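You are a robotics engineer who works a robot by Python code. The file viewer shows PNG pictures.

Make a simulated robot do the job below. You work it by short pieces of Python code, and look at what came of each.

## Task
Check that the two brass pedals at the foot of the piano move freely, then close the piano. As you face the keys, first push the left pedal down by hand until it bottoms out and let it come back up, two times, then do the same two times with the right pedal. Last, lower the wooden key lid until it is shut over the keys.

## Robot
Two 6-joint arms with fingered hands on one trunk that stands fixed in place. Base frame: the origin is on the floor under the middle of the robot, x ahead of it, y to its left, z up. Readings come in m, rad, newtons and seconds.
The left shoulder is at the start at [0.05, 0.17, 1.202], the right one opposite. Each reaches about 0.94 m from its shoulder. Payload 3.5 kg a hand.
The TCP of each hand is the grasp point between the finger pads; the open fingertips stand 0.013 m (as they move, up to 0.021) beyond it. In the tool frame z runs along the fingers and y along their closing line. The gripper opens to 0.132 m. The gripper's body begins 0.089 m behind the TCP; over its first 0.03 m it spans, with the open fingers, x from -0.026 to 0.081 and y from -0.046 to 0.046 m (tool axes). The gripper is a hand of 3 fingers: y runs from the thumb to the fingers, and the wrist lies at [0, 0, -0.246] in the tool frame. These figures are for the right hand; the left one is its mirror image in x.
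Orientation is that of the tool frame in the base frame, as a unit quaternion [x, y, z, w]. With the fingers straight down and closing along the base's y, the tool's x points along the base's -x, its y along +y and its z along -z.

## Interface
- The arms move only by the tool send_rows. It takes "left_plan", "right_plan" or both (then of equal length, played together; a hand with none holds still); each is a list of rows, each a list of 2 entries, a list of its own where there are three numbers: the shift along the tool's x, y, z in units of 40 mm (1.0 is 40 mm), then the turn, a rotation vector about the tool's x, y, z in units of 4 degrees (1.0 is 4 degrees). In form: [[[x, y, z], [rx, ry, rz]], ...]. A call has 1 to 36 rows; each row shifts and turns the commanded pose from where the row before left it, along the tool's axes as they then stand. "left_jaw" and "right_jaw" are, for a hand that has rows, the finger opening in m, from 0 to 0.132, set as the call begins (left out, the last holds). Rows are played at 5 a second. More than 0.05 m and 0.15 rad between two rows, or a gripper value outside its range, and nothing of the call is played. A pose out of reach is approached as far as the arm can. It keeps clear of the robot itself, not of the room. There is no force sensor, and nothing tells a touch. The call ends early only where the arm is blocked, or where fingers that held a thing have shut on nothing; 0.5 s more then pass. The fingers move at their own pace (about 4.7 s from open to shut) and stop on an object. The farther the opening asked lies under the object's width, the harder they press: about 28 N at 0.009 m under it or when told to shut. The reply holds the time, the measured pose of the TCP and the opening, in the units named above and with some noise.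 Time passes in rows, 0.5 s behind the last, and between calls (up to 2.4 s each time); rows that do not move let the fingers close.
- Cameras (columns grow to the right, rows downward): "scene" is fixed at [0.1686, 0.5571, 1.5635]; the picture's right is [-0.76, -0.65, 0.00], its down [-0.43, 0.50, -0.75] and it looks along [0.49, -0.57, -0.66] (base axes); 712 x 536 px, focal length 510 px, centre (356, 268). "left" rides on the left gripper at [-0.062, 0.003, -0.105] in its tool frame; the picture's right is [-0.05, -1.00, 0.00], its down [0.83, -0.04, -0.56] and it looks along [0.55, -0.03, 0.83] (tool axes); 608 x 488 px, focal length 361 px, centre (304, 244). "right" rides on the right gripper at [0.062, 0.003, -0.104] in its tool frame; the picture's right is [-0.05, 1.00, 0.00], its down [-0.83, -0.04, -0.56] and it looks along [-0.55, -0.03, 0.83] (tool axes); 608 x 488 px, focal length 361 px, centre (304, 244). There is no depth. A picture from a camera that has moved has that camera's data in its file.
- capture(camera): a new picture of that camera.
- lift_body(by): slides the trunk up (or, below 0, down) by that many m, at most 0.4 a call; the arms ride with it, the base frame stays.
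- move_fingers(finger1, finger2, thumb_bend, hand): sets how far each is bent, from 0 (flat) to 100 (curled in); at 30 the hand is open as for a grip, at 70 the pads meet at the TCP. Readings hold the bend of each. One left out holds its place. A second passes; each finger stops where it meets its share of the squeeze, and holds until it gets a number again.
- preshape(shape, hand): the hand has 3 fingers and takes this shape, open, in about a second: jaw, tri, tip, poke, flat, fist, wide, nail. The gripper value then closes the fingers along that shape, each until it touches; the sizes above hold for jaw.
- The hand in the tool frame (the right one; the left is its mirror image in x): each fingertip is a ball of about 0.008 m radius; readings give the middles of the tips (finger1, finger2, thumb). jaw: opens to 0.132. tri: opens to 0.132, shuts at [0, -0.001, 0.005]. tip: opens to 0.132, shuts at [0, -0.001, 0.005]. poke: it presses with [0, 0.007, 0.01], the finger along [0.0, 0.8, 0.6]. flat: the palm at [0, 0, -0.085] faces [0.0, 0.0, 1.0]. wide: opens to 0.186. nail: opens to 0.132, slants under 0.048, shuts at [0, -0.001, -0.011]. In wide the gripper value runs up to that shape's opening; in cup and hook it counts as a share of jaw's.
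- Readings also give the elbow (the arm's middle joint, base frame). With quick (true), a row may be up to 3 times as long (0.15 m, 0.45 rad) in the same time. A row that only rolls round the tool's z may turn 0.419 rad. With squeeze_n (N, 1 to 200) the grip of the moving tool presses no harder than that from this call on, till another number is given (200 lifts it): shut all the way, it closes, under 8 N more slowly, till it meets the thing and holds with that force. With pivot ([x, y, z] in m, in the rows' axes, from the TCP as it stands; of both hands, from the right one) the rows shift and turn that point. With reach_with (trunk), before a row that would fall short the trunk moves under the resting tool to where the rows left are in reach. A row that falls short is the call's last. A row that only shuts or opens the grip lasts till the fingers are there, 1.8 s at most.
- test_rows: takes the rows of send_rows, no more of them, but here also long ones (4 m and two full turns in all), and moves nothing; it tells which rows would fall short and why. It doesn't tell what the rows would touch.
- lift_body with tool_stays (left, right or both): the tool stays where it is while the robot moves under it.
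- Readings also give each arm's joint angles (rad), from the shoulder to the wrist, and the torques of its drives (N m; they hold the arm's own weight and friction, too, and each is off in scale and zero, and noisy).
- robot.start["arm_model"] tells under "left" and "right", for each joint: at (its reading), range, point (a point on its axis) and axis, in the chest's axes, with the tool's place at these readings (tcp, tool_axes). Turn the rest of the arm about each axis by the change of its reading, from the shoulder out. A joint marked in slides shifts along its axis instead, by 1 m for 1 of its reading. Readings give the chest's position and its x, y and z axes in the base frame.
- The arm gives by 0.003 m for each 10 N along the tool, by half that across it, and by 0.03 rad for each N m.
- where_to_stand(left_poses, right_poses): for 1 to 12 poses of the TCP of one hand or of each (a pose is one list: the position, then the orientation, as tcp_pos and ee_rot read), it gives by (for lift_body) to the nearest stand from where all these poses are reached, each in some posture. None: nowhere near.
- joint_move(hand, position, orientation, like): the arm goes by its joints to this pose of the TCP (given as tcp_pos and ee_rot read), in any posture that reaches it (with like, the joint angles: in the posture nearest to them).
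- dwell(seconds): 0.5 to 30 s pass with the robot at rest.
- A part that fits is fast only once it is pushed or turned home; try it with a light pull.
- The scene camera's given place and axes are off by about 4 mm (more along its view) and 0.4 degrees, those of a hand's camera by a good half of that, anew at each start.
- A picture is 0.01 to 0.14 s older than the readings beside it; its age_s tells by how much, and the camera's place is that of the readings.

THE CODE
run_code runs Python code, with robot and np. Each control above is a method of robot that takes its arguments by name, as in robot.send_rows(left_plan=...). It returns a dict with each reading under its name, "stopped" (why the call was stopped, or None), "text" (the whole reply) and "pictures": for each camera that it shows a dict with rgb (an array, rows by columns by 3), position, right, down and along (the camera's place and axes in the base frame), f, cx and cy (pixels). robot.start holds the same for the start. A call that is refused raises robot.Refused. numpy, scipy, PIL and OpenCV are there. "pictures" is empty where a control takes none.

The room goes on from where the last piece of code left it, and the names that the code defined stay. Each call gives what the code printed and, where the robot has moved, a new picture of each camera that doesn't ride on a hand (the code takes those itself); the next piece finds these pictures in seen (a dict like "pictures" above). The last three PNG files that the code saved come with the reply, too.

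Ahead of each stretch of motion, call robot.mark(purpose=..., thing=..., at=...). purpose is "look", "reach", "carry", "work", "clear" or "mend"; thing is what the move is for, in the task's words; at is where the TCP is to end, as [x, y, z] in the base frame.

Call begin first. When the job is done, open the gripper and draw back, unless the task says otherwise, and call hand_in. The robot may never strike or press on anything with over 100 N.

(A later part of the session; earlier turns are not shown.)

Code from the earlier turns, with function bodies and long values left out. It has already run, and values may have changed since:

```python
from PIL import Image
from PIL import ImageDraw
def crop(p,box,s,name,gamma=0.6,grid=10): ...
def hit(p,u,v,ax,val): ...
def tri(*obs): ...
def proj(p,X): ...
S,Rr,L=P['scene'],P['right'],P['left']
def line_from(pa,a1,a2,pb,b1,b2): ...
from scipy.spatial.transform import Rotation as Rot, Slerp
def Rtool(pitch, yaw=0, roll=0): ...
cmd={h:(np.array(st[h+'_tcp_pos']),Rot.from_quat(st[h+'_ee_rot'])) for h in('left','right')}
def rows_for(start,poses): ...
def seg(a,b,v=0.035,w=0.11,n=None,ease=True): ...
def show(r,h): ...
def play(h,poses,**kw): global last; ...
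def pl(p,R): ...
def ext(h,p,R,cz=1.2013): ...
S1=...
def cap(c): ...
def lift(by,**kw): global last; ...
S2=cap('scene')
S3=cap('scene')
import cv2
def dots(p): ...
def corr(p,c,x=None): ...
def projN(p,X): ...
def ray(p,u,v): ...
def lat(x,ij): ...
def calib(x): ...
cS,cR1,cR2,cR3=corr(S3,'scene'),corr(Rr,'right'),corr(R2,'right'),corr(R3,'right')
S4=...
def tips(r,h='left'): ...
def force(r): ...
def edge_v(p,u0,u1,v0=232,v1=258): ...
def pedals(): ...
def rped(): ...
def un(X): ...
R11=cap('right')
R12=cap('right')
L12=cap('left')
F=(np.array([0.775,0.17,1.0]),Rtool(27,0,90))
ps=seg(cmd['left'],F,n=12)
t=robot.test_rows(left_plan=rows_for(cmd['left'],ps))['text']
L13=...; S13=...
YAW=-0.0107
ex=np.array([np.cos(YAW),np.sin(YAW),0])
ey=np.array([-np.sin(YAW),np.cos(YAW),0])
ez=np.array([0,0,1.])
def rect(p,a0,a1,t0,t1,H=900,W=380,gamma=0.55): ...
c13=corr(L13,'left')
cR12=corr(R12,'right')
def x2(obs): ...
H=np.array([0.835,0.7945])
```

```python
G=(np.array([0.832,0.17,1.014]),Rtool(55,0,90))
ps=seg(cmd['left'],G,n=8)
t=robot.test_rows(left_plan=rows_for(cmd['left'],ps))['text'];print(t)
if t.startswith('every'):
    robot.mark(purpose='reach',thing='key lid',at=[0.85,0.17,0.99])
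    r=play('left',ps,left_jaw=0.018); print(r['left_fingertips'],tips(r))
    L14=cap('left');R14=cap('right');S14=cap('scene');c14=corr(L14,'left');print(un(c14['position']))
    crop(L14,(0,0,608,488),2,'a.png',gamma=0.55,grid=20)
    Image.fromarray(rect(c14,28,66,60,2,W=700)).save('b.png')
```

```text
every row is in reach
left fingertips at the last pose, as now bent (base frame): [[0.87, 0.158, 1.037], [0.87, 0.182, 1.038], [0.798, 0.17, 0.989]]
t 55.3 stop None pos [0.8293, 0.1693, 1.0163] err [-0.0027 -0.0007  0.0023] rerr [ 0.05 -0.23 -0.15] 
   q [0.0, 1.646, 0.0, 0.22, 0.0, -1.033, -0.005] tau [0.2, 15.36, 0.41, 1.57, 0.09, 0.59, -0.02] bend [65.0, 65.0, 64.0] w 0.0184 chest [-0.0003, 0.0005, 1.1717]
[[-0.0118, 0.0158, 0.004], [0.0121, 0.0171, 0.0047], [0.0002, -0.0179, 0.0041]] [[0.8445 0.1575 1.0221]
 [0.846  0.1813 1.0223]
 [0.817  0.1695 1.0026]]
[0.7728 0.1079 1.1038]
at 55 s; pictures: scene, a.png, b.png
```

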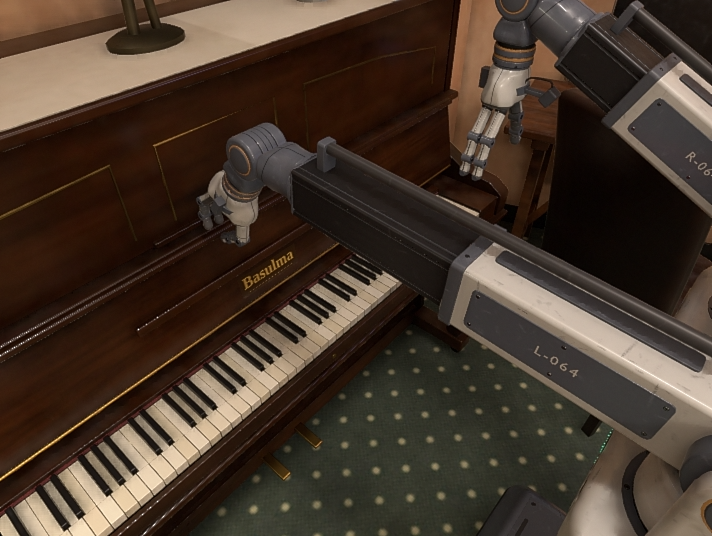

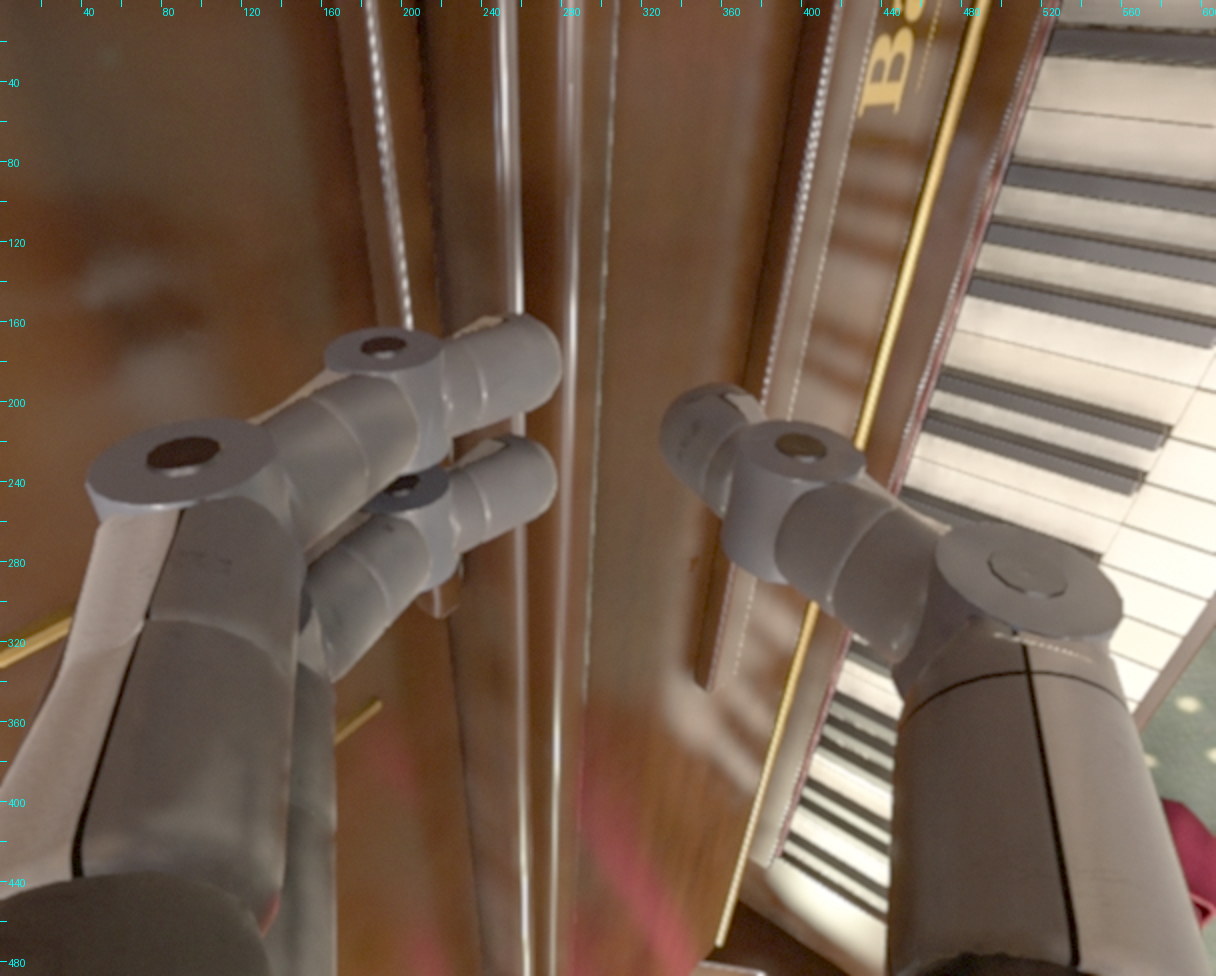

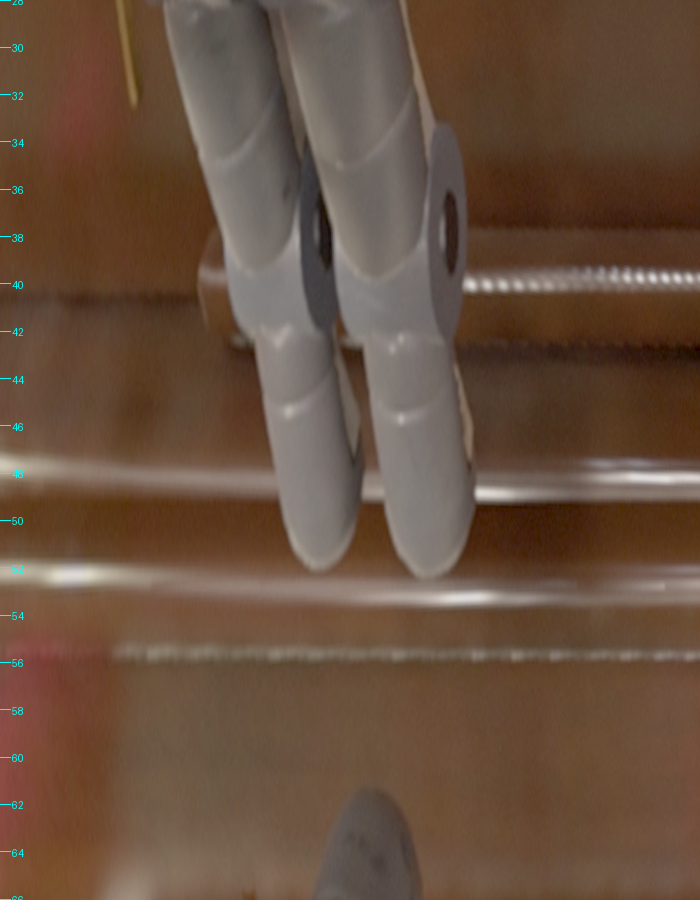

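```python
for n,a,d,b in [('rail back',13,37.6,29.6),('rail hl',14,39.9,30.25),('rail bot',16.2,42.6,31.15),('junction',15.7,40.6,30.7),('hl2',19.7,48.6,32.8),('hl1',21.7,53.1,33.85),('bottom',24.5,55.7,34.85)]:
    x,e=x2([(c13,a,1),(c14,d,1)]);x3,e3=x2([(c13,a,1),(c14,d,1),(cR1,b,0.5)]);print(n,x,x3,e3,'r',np.linalg.norm(x-H).round(4),'ang',np.degrees(np.arctan2(*(x-H))).round(1))
for n,a,b in [('gold end',(200,279),(190,352)),('B top',(472,62),(430,58)),('B bot',(504,62),(448,56)),('ledge',(363.5,342),(355,345)),('ledge bot',(382,340),(366,344))]:
    x,e=tri((c13,*a),(c14,*b));print(n,un(x),e)
print('hinge',[un(x) for x in line_from(c14,(492,2),(360,471),cR2,(146,463),(486,454.5))])
print('hinge',[un(x) for x in line_from(c14,(492,2),(360,471),c13,(580,2),(389,486))])
print('hinge end',un(hit(c14,360,472,2,0.7945)))
# finger joints in tool frame
Rm=Rot.from_quat(last['left_ee_rot']);pt=np.array(last['left_tcp_pos'])
def intool(p,u,v,x):
    o,d=ray(p,u,v);o=Rm.inv().apply(o-pt);d=Rm.inv().apply(d);return o+d*(x-o[0])/d[0]
print('f dist',intool(c14,192,172,-0.0215),'f mid',intool(c14,92,227,-0.023),'t dist',intool(c14,400,223,-0.0095),'t mid',intool(c14,514,286,-0.011))
cR11=corr(R11,'right');c12=corr(L12,'left')
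print('slip hl',[un(x) for x in line_from(cR11,(135,417),(496,408),c12,(170,2),(194,195))])
print('bed hl',[un(x) for x in line_from(cR11,(118,359),(514,347),c12,(220,2),(231,163))])
print('key top',[un(x) for x in line_from(cR11,(150,459),(478,449),c12,(127,2),(162,205))])
crop(L14,(150,0,340,160),7,'a.png',gamma=0.5)
```

```text
rail back [0.9051 1.0019] [0.9055 1.002 ] [ 0.0002  0.0003 -0.0009] r 0.2189 ang 18.7
rail hl [0.8972 0.9998] [0.8975 0.9999] [ 0.0002  0.0003 -0.0008] r 0.2145 ang 16.9
rail bot [0.8948 0.9916] [0.895  0.9917] [ 0.0002  0.0002 -0.0007] r 0.206 ang 16.9
junction [0.9045 0.9909] [0.9047 0.991 ] [ 0.0001  0.0002 -0.0007] r 0.2083 ang 19.5
hl2 [0.8795 0.9827] [0.8796 0.983 ] [ 0.0002  0.0002 -0.0009] r 0.1934 ang 13.3
hl1 [0.8654 0.9805] [0.8654 0.9808] [ 0.0003  0.0002 -0.0009] r 0.1885 ang 9.3
bottom [0.8636 0.9707] [0.8635 0.9711] [ 0.0003  0.0002 -0.0009] r 0.1785 ang 9.2
gold end [0.9053 0.2868 1.0198] [0.0, 0.0]
B top [0.8508 0.1334 0.8513] [0.0001, 0.0001]
B bot [0.8463 0.1334 0.8282] [0.0001, 0.0001]
ledge [0.8483 0.3593 0.8949] [0.0008, 0.0008]
ledge bot [0.8447 0.3663 0.8774] [0.0029, 0.0029]
  normals [ 0.9801 -0.0103  0.198 ] [ 0.4265 -0.0023  0.9045]
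hinge [array([ 0.8352, -0.3   ,  0.7951]), array([0.8353, 0.    , 0.7943]), array([0.8354, 0.3   , 0.7935])]
  normals [ 0.9801 -0.0103  0.198 ] [ 0.8621 -0.0106  0.5066]
hinge [array([ 0.8362, -0.3   ,  0.7902]), array([0.8359, 0.    , 0.7916]), array([0.8355, 0.3   , 0.793 ])]
hinge end [0.8347 0.7632 0.7945]
f dist [-0.0215  0.0334 -0.01  ] f mid [-0.023   0.0447 -0.0425] t dist [-0.0095 -0.0258 -0.0136] t mid [-0.011  -0.0444 -0.0426]
  normals [ 0.5152 -0.0062  0.857 ] [ 0.798  -0.0108  0.6026]
slip hl [array([ 0.6574, -0.3   ,  0.72  ]), array([0.6586, 0.    , 0.7195]), array([0.6598, 0.3   , 0.719 ])]
  normals [ 0.632  -0.0073  0.7749] [ 0.8584 -0.0015  0.513 ]
bed hl [array([ 0.6639, -0.3   ,  0.6678]), array([0.6585, 0.    , 0.6725]), array([0.653 , 0.3   , 0.6771])]
  normals [0.4366 0.0025 0.8996] [ 0.7422 -0.0183  0.67  ]
key top [array([ 0.656 , -0.3   ,  0.7471]), array([0.6673, 0.    , 0.7392]), array([0.6787, 0.3   , 0.7313])]
at 55 s; pictures: a.png
```

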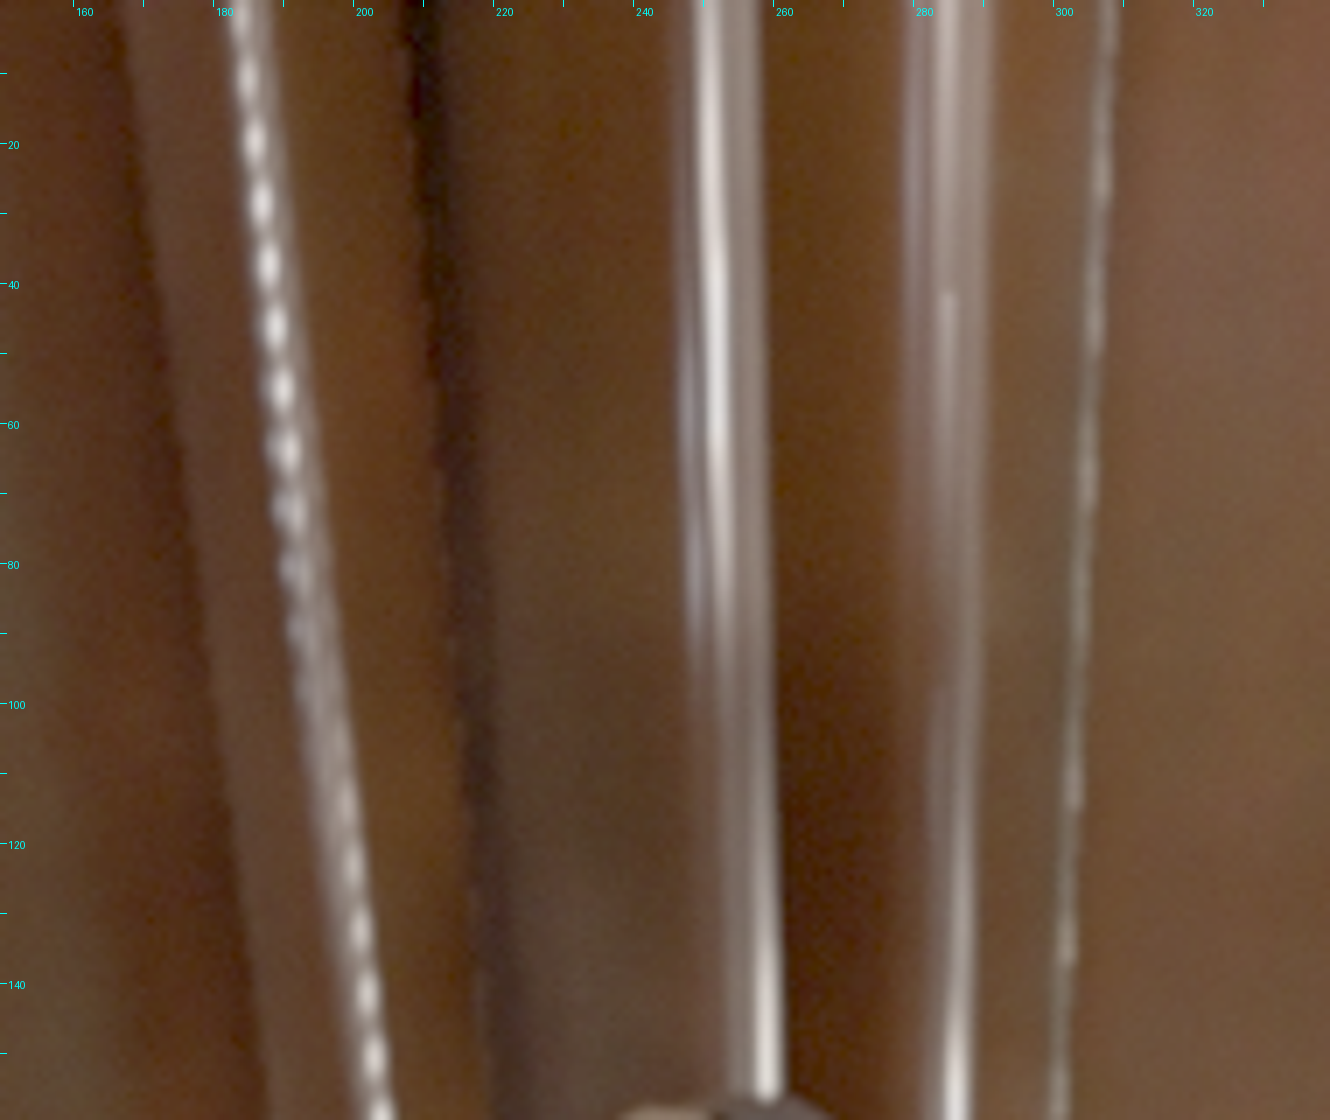

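```python
def pose(xz,tp,pitch,y=0.1703):
    R=Rtool(pitch,0,90);return (np.array([xz[0],y,xz[1]])-R.apply([0,tp[0],tp[1]]),R)
FT=(0.0145,0.0045)
ps=[pose(p,FT,55) for p in [(0.855,1.018),(0.865,1.012),(0.871,1.003),(0.873,0.994),(0.873,0.988),(0.873,0.984)]]
robot.mark(purpose='reach',thing='key lid',at=list(ps[-1][0]))
r=play('left',ps,left_jaw=0.013); print(r['left_fingertips'],tips(r))
L15=cap('left');c15=corr(L15,'left');print(un(c15['position']))
crop(L15,(0,0,608,488),2,'a.png',gamma=0.55,grid=20)
crop(L15,(200,120,400,300),6,'b.png',gamma=0.55)
print([un(hit(cS,*uv,1,-0.652))[[0,2]] for uv in [(450.5,157),(463,169),(490,183),(500,194),(497,196)]])
```

```text
t 57.0 stop None pos [0.8571, 0.1703, 0.9858] err [-0.0014  0.      0.0064] rerr [ 0.23 -0.41 -0.18] 
   q [0.002, 1.595, 0.0, 0.244, 0.0, -0.976, -0.005] tau [0.0, 10.43, 0.38, 1.81, 0.05, -0.05, 0.01] bend [66.0, 66.0, 66.0] w 0.0142 chest [-0.001, 0.0004, 1.1718]
[[-0.0125, 0.0144, 0.0055], [0.0122, 0.0148, 0.0053], [0.0011, -0.0149, 0.0043]] [[0.872  0.1577 0.9896]
 [0.8723 0.1824 0.9901]
 [0.8475 0.1715 0.9737]]
[0.7994 0.1079 1.0728]
[array([0.8437, 0.8085]), array([0.7972, 0.7855]), array([0.7054, 0.7742]), array([0.6689, 0.752 ]), array([0.6765, 0.7419])]
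at 57 s; pictures: scene, a.png, b.png
```

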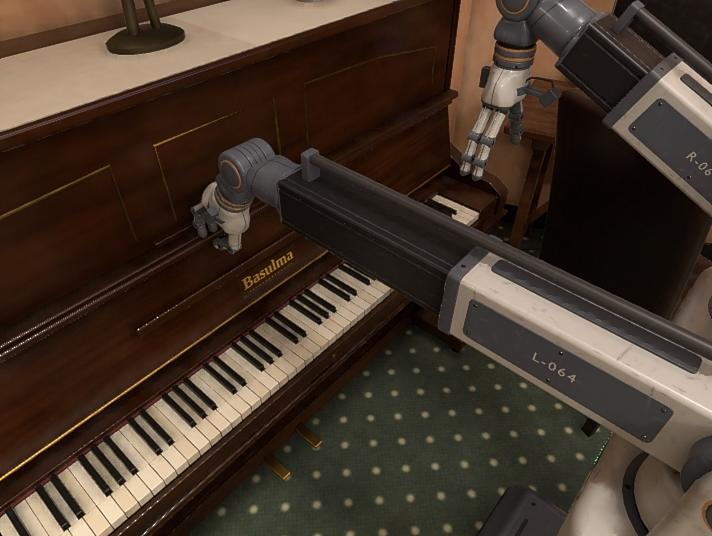

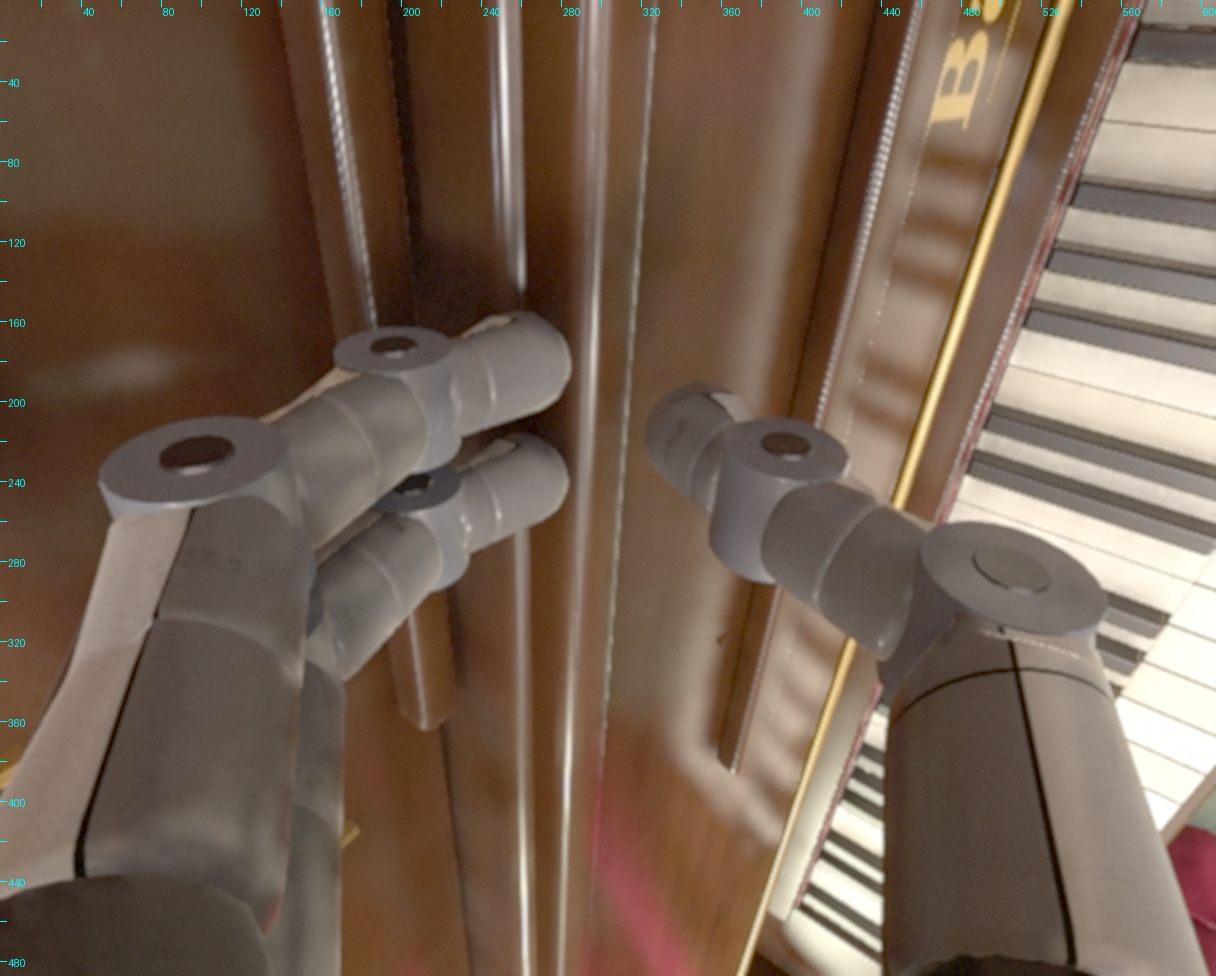

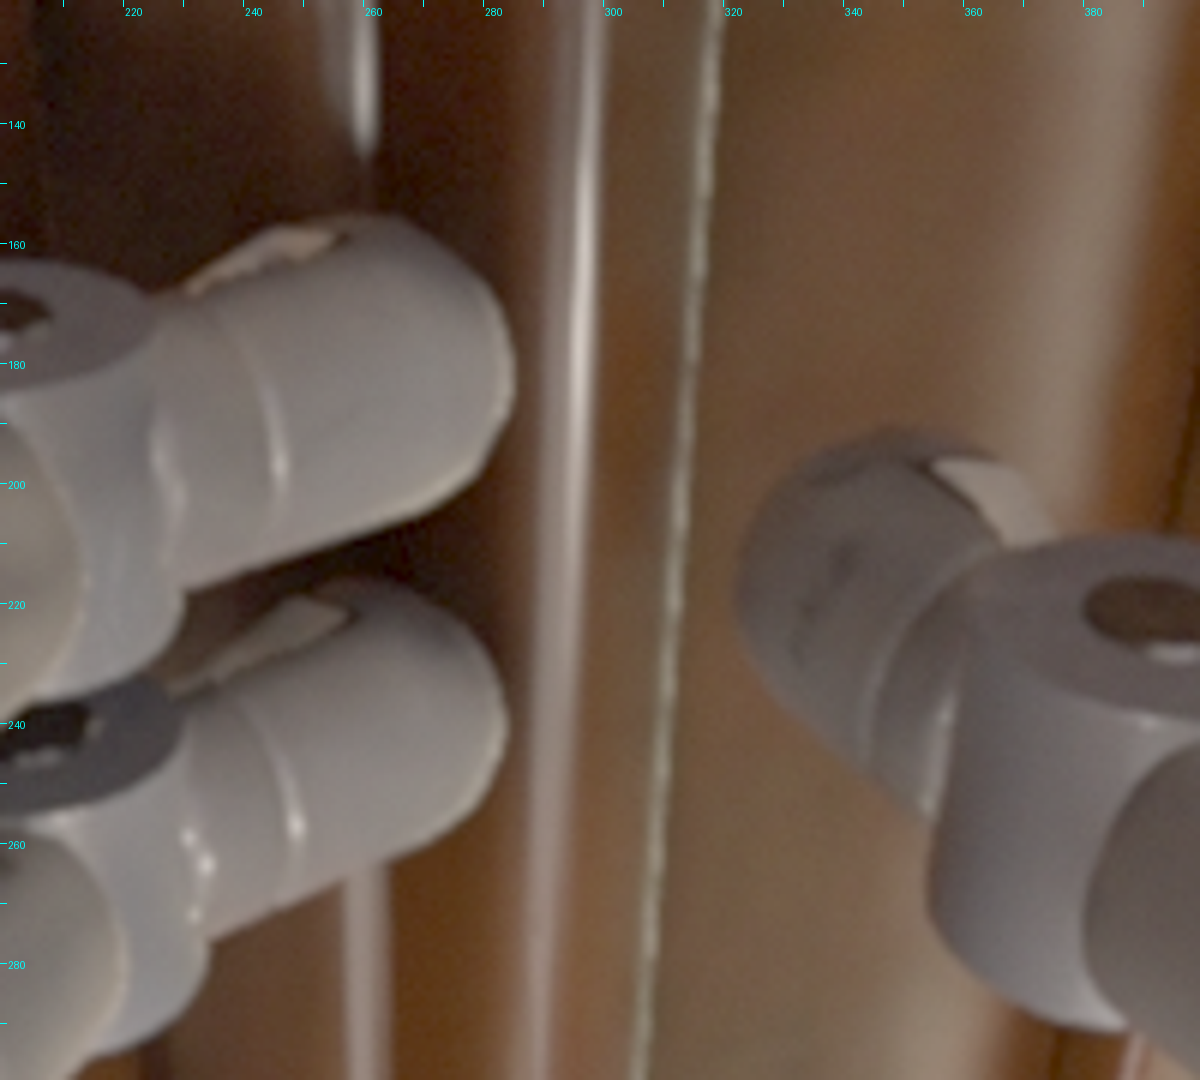

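```python
HH=np.array([0.8366,0.794])
def pol(r_,a): a=np.radians(a);return HH+r_*np.array([-np.cos(a),np.sin(a)])
def topol(X): d=np.array([X[0],X[-1]])-HH;return round(float(np.linalg.norm(d)),4),round(float(np.degrees(np.arctan2(d[1],-d[0]))),1)
print([topol(t) for t in tips(last)])
ps=[pose(pol(rr,a),FT,pit) for rr,a,pit in [(0.190,100.5,55),(0.189,99,54.5),(0.189,97,53.5),(0.189,94.5,52.5),(0.189,92,51.5),(0.189,89.5,50.5)]]
robot.mark(purpose='work',thing='key lid',at=list(ps[-1][0]))
r=play('left',ps); print(r['left_fingertips'],tips(r),[topol(t) for t in tips(r)])
L16=cap('left');c16=corr(L16,'left');print(un(c16['position']));S16=cap('scene');R16=cap('right')
crop(L16,(0,0,608,488),2,'a.png',gamma=0.55,grid=20)
crop(S16,(410,70,490,180),9,'b.png',gamma=0.55)
```

```text
[(0.1988, 100.3), (0.1993, 100.3), (0.18, 93.5)]
t 58.7 stop None pos [0.8214, 0.1702, 0.9881] err [ 0.0005 -0.0001  0.0109] rerr [ 0.05 -1.21 -0.15] 
   q [0.002, 1.576, 0.0, 0.188, 0.0, -0.864, -0.005] tau [0.59, 2.97, 0.36, -1.42, 0.0, -2.42, -0.08] bend [66.0, 66.0, 66.0] w 0.0132 chest [-0.0001, -0.0006, 1.1719]
[[-0.0125, 0.0144, 0.0055], [0.0122, 0.0148, 0.0053], [0.0011, -0.0149, 0.0043]] [[0.8359 0.1577 0.9933]
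 [0.8361 0.1824 0.9937]
 [0.8129 0.1713 0.9751]] [(0.1993, 89.8), (0.1997, 89.9), (0.1827, 82.5)]
[0.754  0.1088 1.0688]
at 59 s; pictures: scene, a.png, b.png
```

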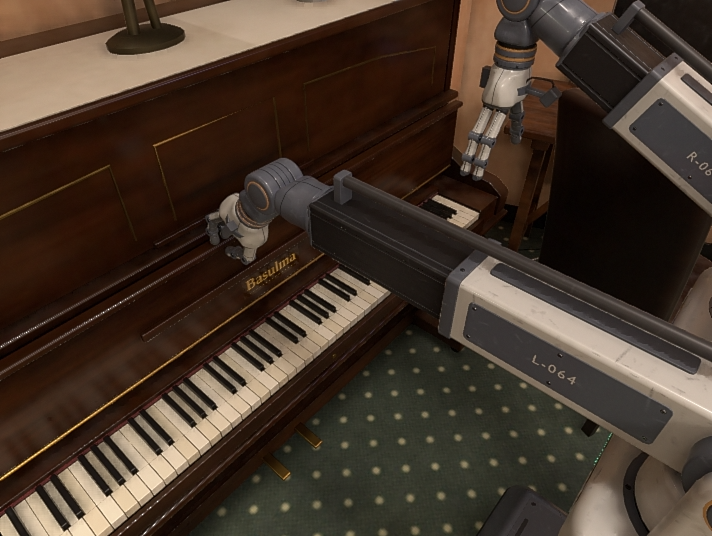

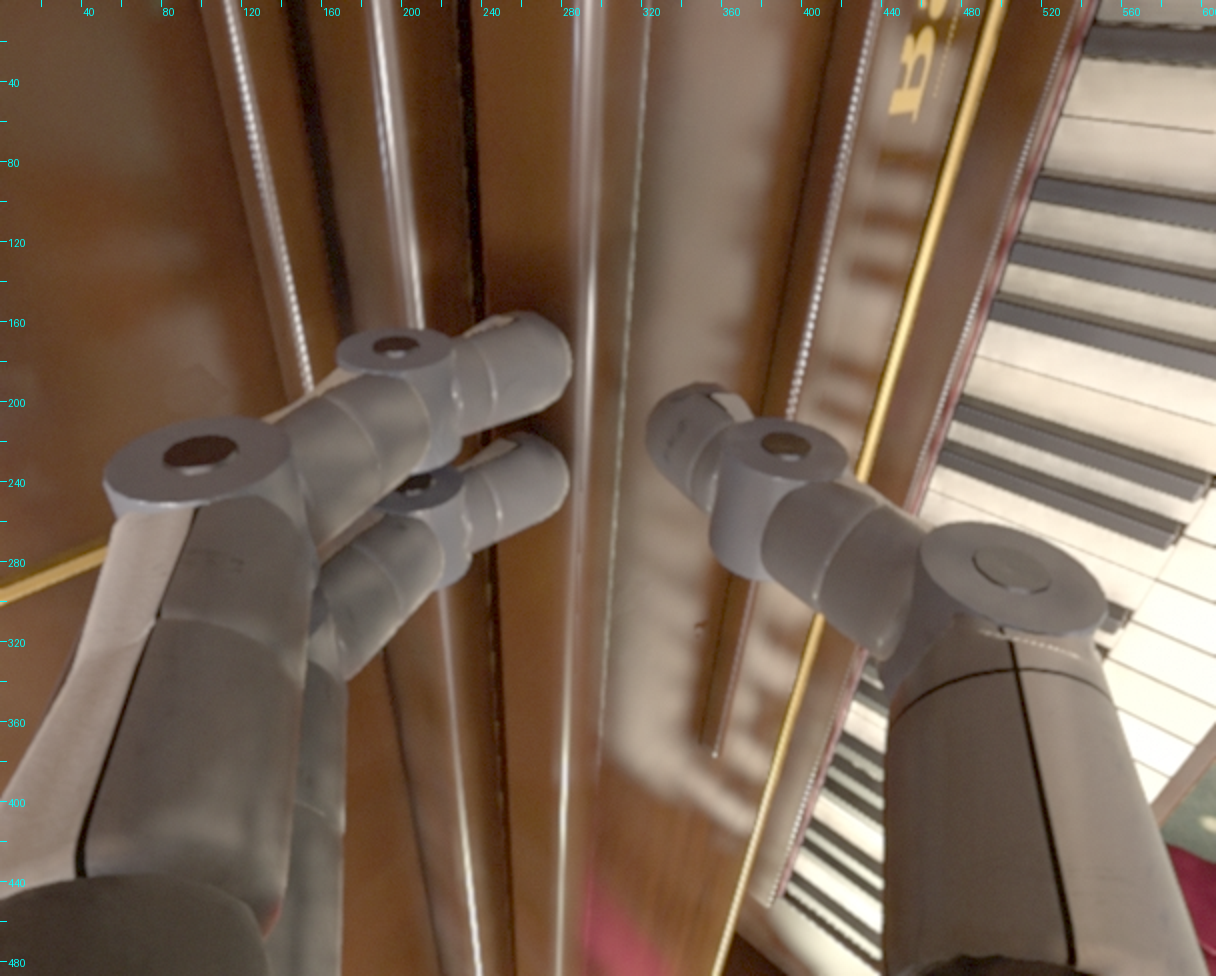

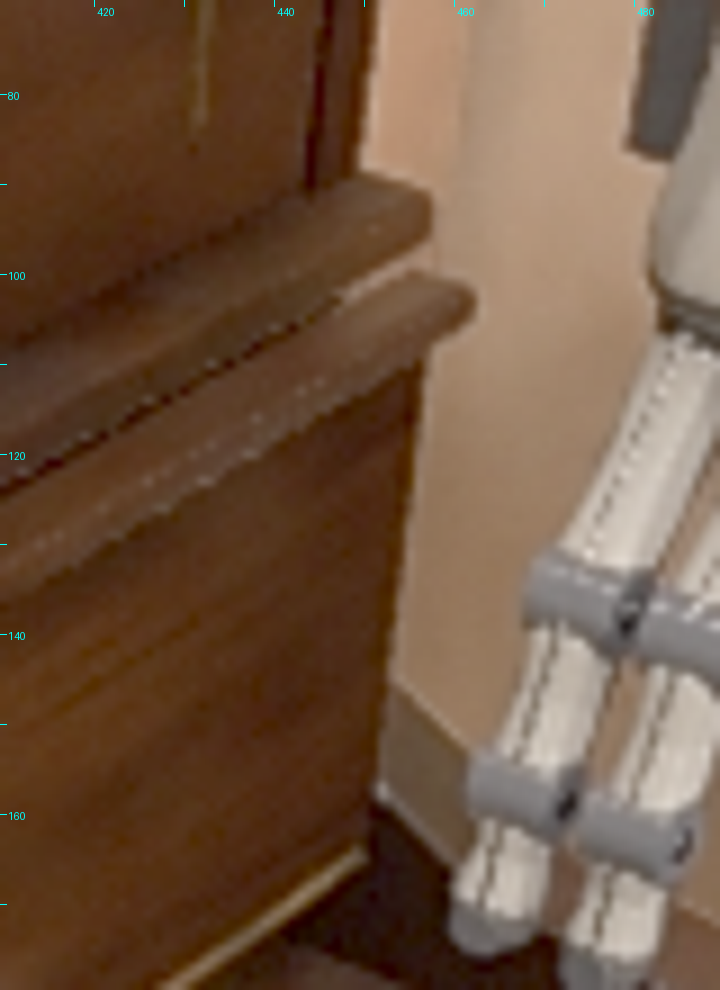

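```python
for uv in [(234,20),(238,100),(250,350),(293,100),(299,100),(285,350)]: print(uv,un(hit(c16,*uv,2,0.9845)))
for uv in [(319,100),(302,350)]: print(uv,un(hit(c16,*uv,2,0.973)))
print([un(hit(corr(S16,'scene'),*uv,1,-0.652))[[0,2]] for uv in [(455,99.5),(462,101.5),(462,104.5),(457,109)]])
def lidpose(phi,dlt,u=0.183,n=-0.004):
    a=np.radians(phi);U=np.array([-np.cos(a),np.sin(a)]);N=np.array([-np.sin(a),-np.cos(a)])
    return pose(HH+u*U+n*N,(0,0.0045),phi+dlt)
ps=[lidpose(78,d) for d in (-30,-22,-15,-8)]+[lidpose(p,d) for p,d in zip(np.linspace(74,-12,22),np.linspace(-8,20,22))]
e=ps[-1];ps+=[(e[0]+[-0.015*k,0,0],e[1]) for k in (1,2,3)]
for p in ps[::2]: print(p[0],*ext('left',*p,1.1717))
print(robot.test_rows(left_plan=rows_for(cmd['left'],ps))['text'])
```

```text
(234, 20) [0.854  0.114  0.9845]
(238, 100) [0.8542 0.1372 0.9845]
(250, 350) [0.8553 0.267  0.9845]
(293, 100) [0.8291 0.133  0.9845]
(299, 100) [0.8267 0.1326 0.9845]
(285, 350) [0.8298 0.2461 0.9845]
(319, 100) [0.8282 0.1344 0.973 ]
(302, 350) [0.8285 0.2553 0.973 ]
[array([0.853 , 0.9824]), array([0.8308, 0.9828]), array([0.8295, 0.9746]), array([0.843 , 0.9579])]
[0.7995 0.1703 0.9772] 0.1653 -1.2 0.0 46.8
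[0.8004 0.1703 0.9778] 0.2196 2.2 0.0 65.2
[0.7882 0.1703 0.9751] 0.2191 2.5 0.0 68.5
[0.763  0.1703 0.9665] 0.1723 0.8 0.0 61.3
[0.7394 0.1703 0.9544] 0.1287 -1.7 0.0 53.2
[0.7177 0.1703 0.939 ] 0.0901 -5.2 0.0 44.2
[0.6984 0.1703 0.9208] 0.0583 -9.7 0.0 34.2
[0.6819 0.1703 0.8999] 0.0353 -15.2 0.0 23.2
[0.6685 0.1703 0.877 ] 0.0227 -21.4 0.0 11.4
[0.6584 0.1703 0.8524] 0.0216 -27.9 0.0 0.6
[0.652  0.1703 0.8266] 0.0321 -34.2 0.0 12.4
[0.6493 0.1703 0.8002] 0.0533 -39.8 0.0 23.6
[0.6504 0.1703 0.7736] 0.0833 -44.5 0.0 33.8
[0.6373 0.1703 0.7605] 0.0908 -47.7 0.0 39.7
[0.6073 0.1703 0.7605] 0.0711 -50.3 0.1 42.3
left hand would fall short: row 24, 25, 26, 27, 28, 29 (row 24: the arm would meet the robot's body; short by 0.011 m and 0.035 rad; no clear posture reaches the last pose from here; it does with the tool turned by [0.0, 0.524, 0.0] rad about the base axes; with reach_with the robot looks for a place from which the rows are in reach)
left fingertips at the last pose, as now bent (base frame): [[0.614, 0.159, 0.778], [0.614, 0.183, 0.778], [0.609, 0.171, 0.748]]
at 59 s; pictures: scene
```

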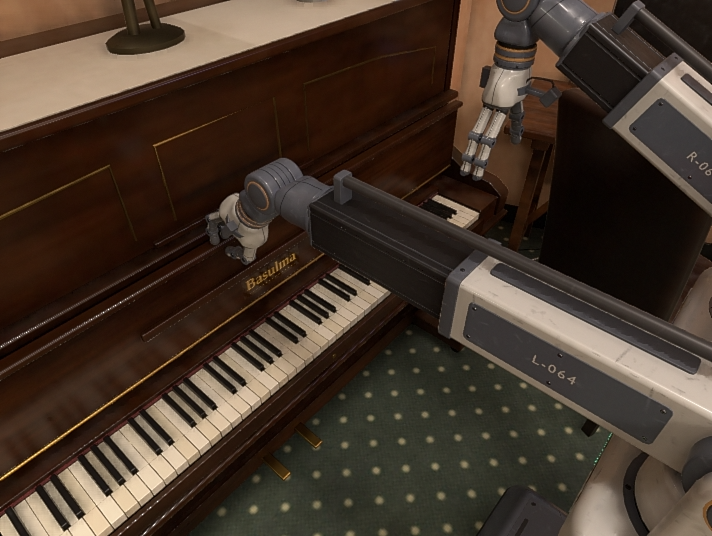

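```python
ps=[pose(pol(rr,a),FT,pit) for rr,a,pit in [(0.189,87,49),(0.189,84,47),(0.190,81,45),(0.191,78.5,43.5),(0.193,76.5,42.5),(0.196,76,42),(0.198,76,42)]]
robot.mark(purpose='work',thing='key lid',at=list(ps[-1][0]))
r=play('left',ps); print(r['left_fingertips'],tips(r),[topol(t) for t in tips(r)])
L17=cap('left');c17=corr(L17,'left');print(un(c17['position']));S17=cap('scene');R17=cap('right')
crop(L17,(0,0,608,488),2,'a.png',gamma=0.55,grid=20)
crop(R17,(0,100,608,488),2,'b.png',gamma=0.55,grid=20)
```

```text
t 60.6 stop None pos [0.7744, 0.1701, 0.9831] err [-0.0013 -0.0002  0.0047] rerr [-0.01  0.17 -0.18] 
   q [0.002, 1.527, 0.0, 0.122, 0.003, -0.691, -0.005] tau [0.05, 13.92, 0.4, 0.37, -0.03, 0.94, 0.01] bend [68.0, 67.0, 66.0] w 0.0124 chest [0.0013, -0.0003, 1.1721]
[[-0.0128, 0.0122, 0.0057], [0.0111, 0.013, 0.0045], [0.0005, -0.0158, 0.0039]] [[0.7868 0.1573 0.9883]
 [0.7865 0.1812 0.9897]
 [0.7667 0.1706 0.9688]] [(0.2006, 75.6), (0.202, 75.6), (0.1882, 68.2)]
[0.6989 0.1088 1.0548]
at 61 s; pictures: scene, a.png, b.png
```

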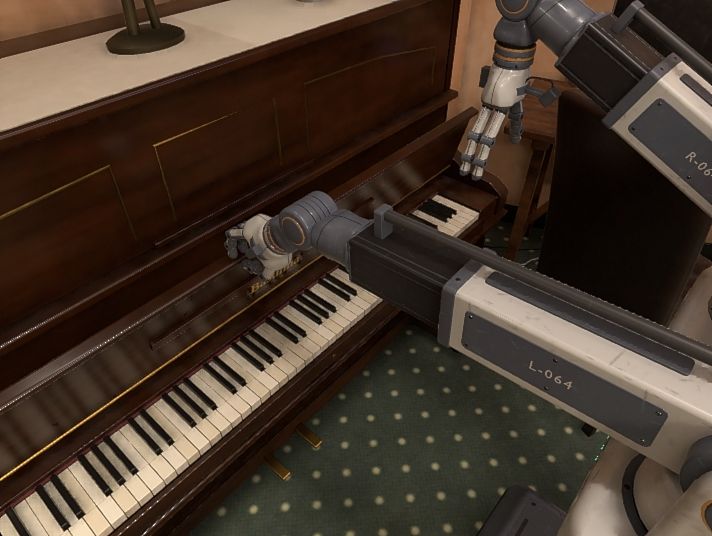

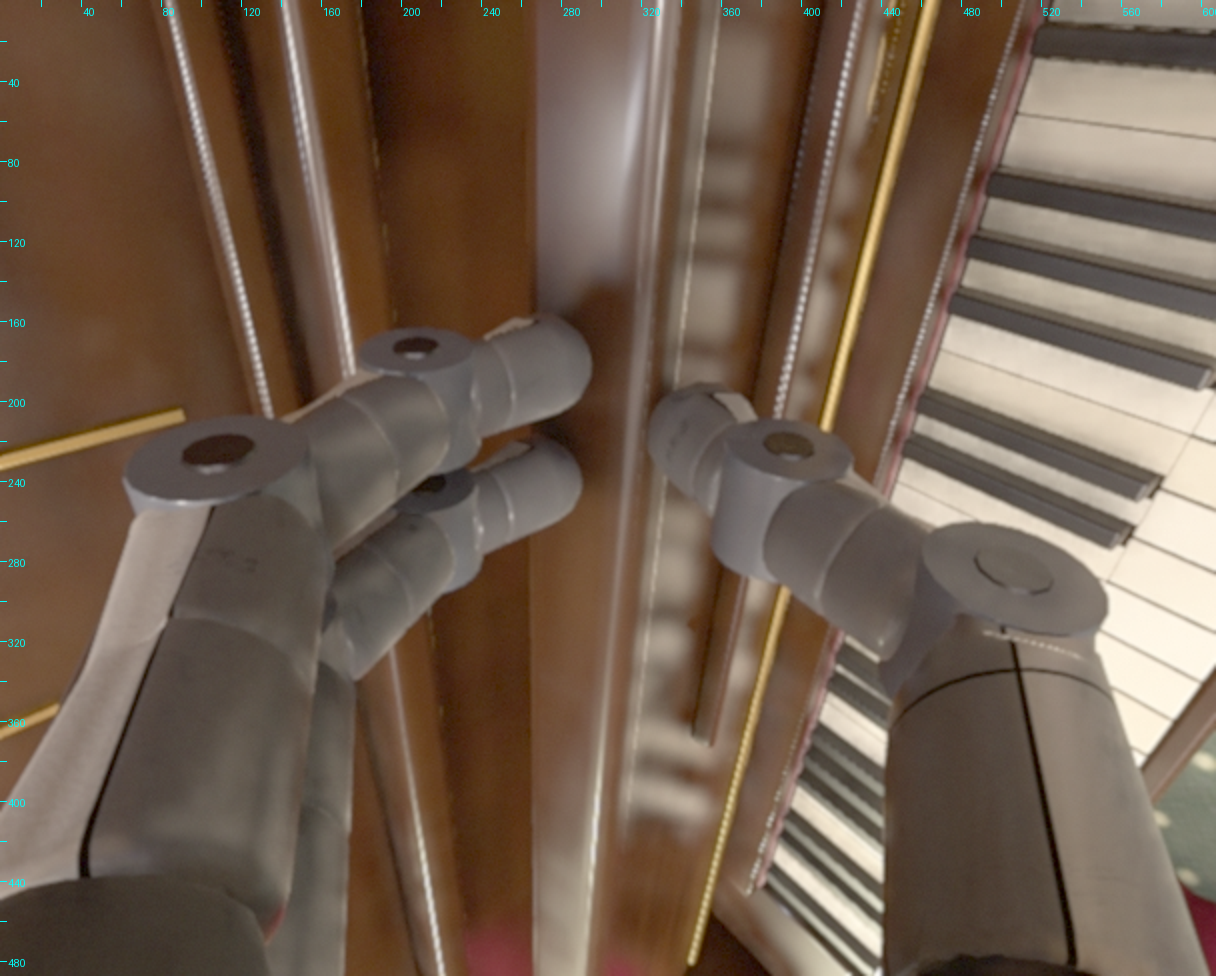

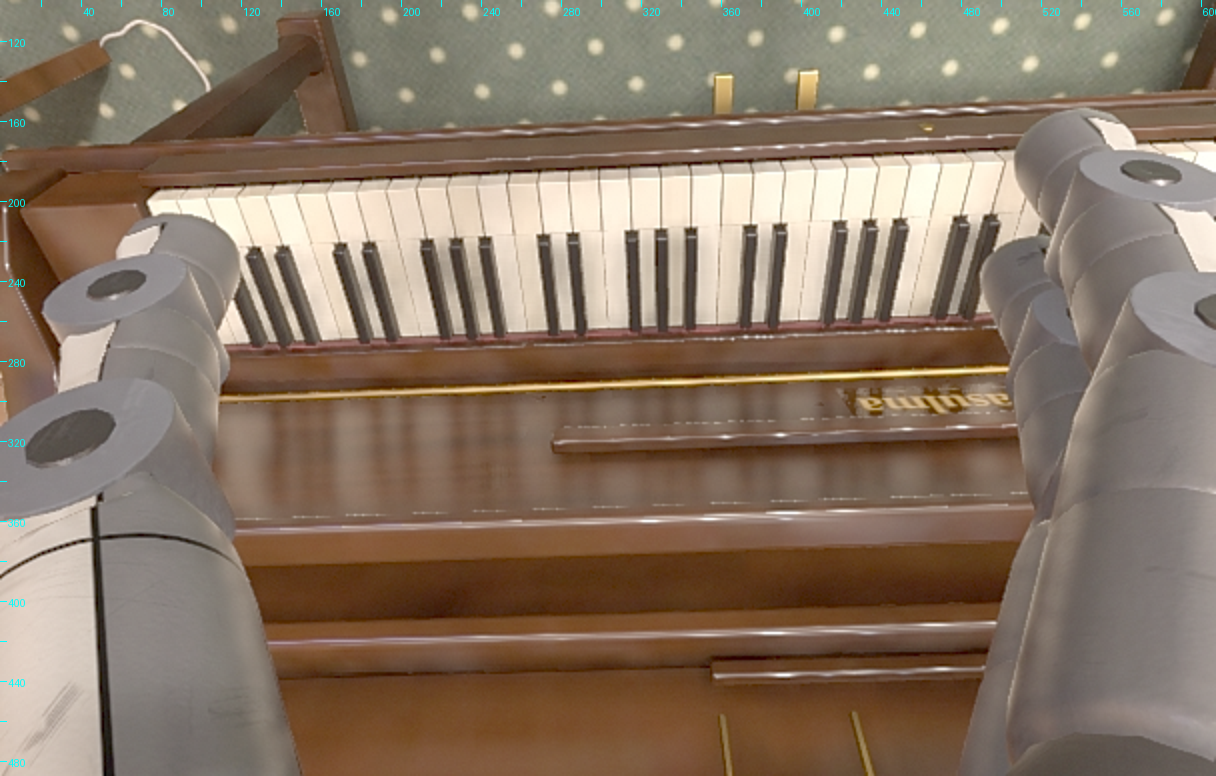

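```python
BIAS=np.array([-0.0013,0.004])
def tpose(r_,a,pit,ty): return pose(pol(r_,a)-BIAS,(ty,0.004),pit)
spec=[(0.187,67.8,42,-0.018),(0.185,66.8,41.5,-0.021),(0.183,65,41,-0.024),(0.182,62.5,40.5,-0.027),(0.181,59,40,-0.0295)]
spec+=[(0.181,a,p,-0.0305) for a,p in [(55,40),(51,40),(47,40),(43,39.5),(39,39),(35,38.5),(32,38),(30,37.5)]]
ps=[tpose(*s) for s in spec];print(ps[0][0]-cmd['left'][0])
t=robot.test_rows(left_plan=rows_for(cmd['left'],ps))['text'];print(t)
if t.startswith('every'):
    robot.mark(purpose='work',thing='key lid',at=list(ps[-1][0]))
    r=play('left',ps,left_jaw=0.044); print(r['left_fingertips'],tips(r),[topol(t) for t in tips(r)])
    L18=cap('left');c18=corr(L18,'left');print(un(c18['position']));S18=cap('scene');R18=cap('right')
    crop(L18,(0,0,608,488),2,'a.png',gamma=0.55,grid=20)
    crop(R18,(0,100,608,488),2,'b.png',gamma=0.55,grid=20)
```

```text
[0.0007 0.     0.0008]
every row is in reach
left fingertips at the last pose, as now bent (base frame): [[0.707, 0.159, 0.917], [0.708, 0.183, 0.918], [0.689, 0.171, 0.895]]
t 63.7 stop None pos [0.6946, 0.1701, 0.909] err [-0.0019 -0.0002  0.0019] rerr [ 0.07  0.31 -0.15] 
   q [0.0, 1.326, 0.0, 0.042, 0.002, -0.415, -0.005] tau [0.08, 15.21, 0.4, -0.88, 0.08, 2.37, -0.02] bend [57.0, 57.0, 56.0] w 0.0447 chest [0.001, -0.0002, 1.1722]
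[[-0.0118, 0.0304, 0.0049], [0.0119, 0.0292, 0.0052], [-0.0002, -0.0324, 0.0042]] [[0.7171 0.1582 0.93  ]
 [0.7166 0.1819 0.9289]
 [0.6781 0.17   0.8808]] [(0.1811, 48.7), (0.1805, 48.4), (0.1808, 28.7)]
[0.6116 0.1069 0.975 ]
at 64 s; pictures: scene, a.png, b.png
```

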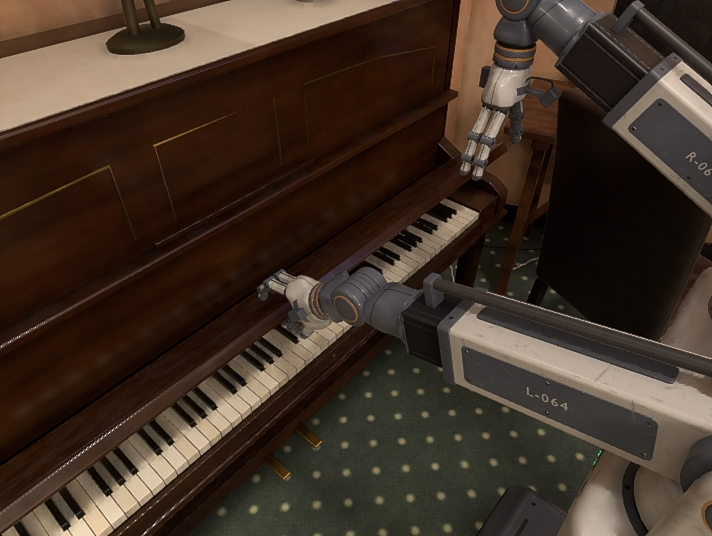

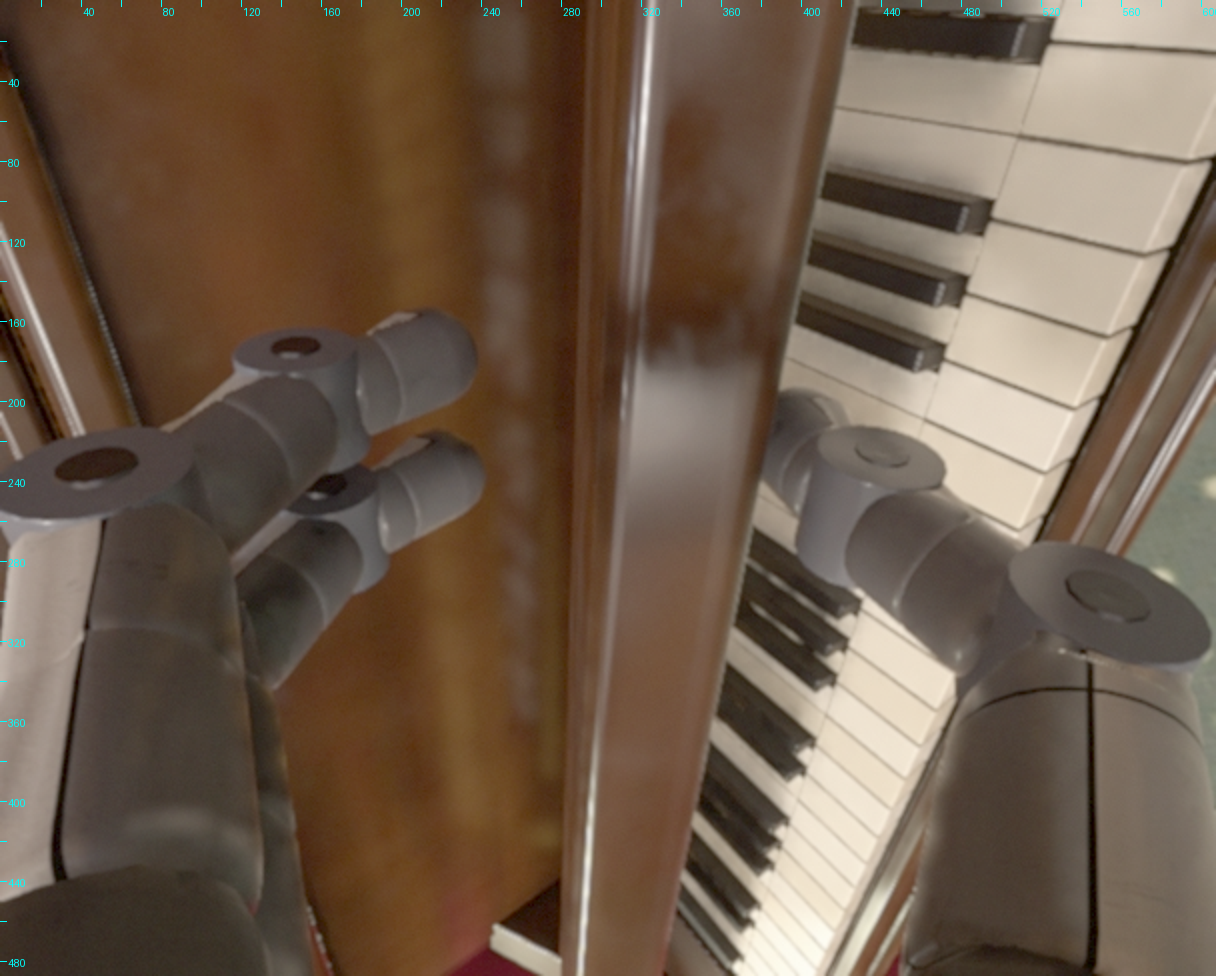

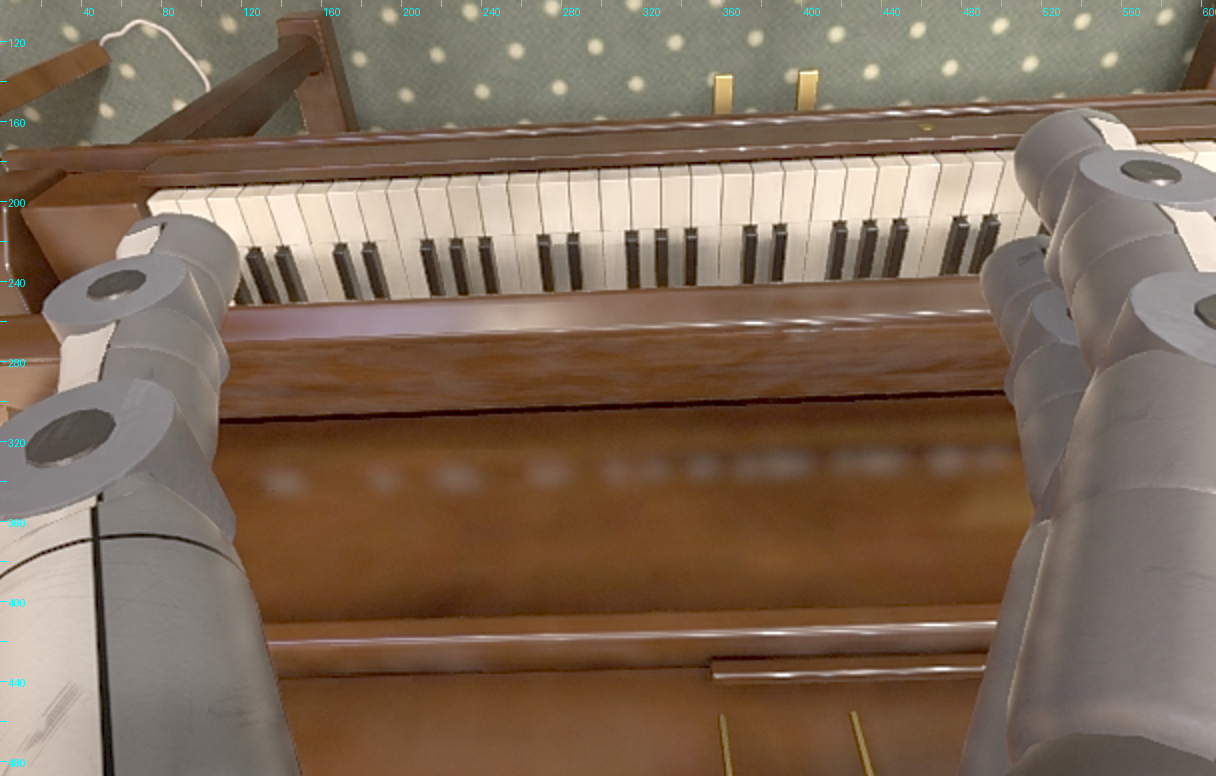

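```python
spec=[(0.181,28,36.5),(0.181,24.5,34.5),(0.181,20.5,32),(0.181,16.5,29.5),(0.181,12.5,27),(0.181,8.5,24.5),(0.181,5,22.5),(0.181,2,21),(0.181,-0.5,20),(0.181,-2.5,19),(0.181,-4,18.5),(0.181,-5.5,18),(0.181,-6.5,18)]
ps=[tpose(*s,-0.0305) for s in spec]
t=robot.test_rows(left_plan=rows_for(cmd['left'],ps))['text'];print(t)
if t.startswith('every'):
    robot.mark(purpose='work',thing='key lid',at=list(ps[-1][0]))
    r=play('left',ps); print(r['left_fingertips'],tips(r),[topol(t) for t in tips(r)])
    L19=cap('left');c19=corr(L19,'left');print(un(c19['position']));S19=cap('scene');R19=cap('right')
    crop(L19,(0,0,608,488),2,'a.png',gamma=0.55,grid=20)
    crop(R19,(0,100,608,488),2,'b.png',gamma=0.55,grid=20)
    crop(S19,(400,130,540,260),7,'c.png',gamma=0.55)
```

```text
every row is in reach
left fingertips at the last pose, as now bent (base frame): [[0.677, 0.159, 0.83], [0.677, 0.183, 0.83], [0.657, 0.171, 0.77]]
t 66.7 stop None pos [0.663, 0.1712, 0.8005] err [-0.0007  0.0009  0.0007] rerr [0.08 0.12 0.16] 
   q [0.002, 0.908, 0.0, 0.058, 0.005, 0.349, -0.009] tau [0.47, 16.0, 0.43, -18.31, 0.12, 3.22, -0.07] bend [57.0, 57.0, 56.0] w 0.0438 chest [0.0015, -0.0002, 1.1722]
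[[-0.0118, 0.0304, 0.0049], [0.0119, 0.0292, 0.0052], [0.0001, -0.031, 0.0039]] [[0.6771 0.1594 0.8279]
 [0.677  0.1831 0.8267]
 [0.6571 0.1713 0.7698]] [(0.163, 12.0), (0.1629, 11.6), (0.1812, -7.7)]
[0.5623 0.1086 0.8348]
at 67 s; pictures: scene, a.png, b.png, c.png
```

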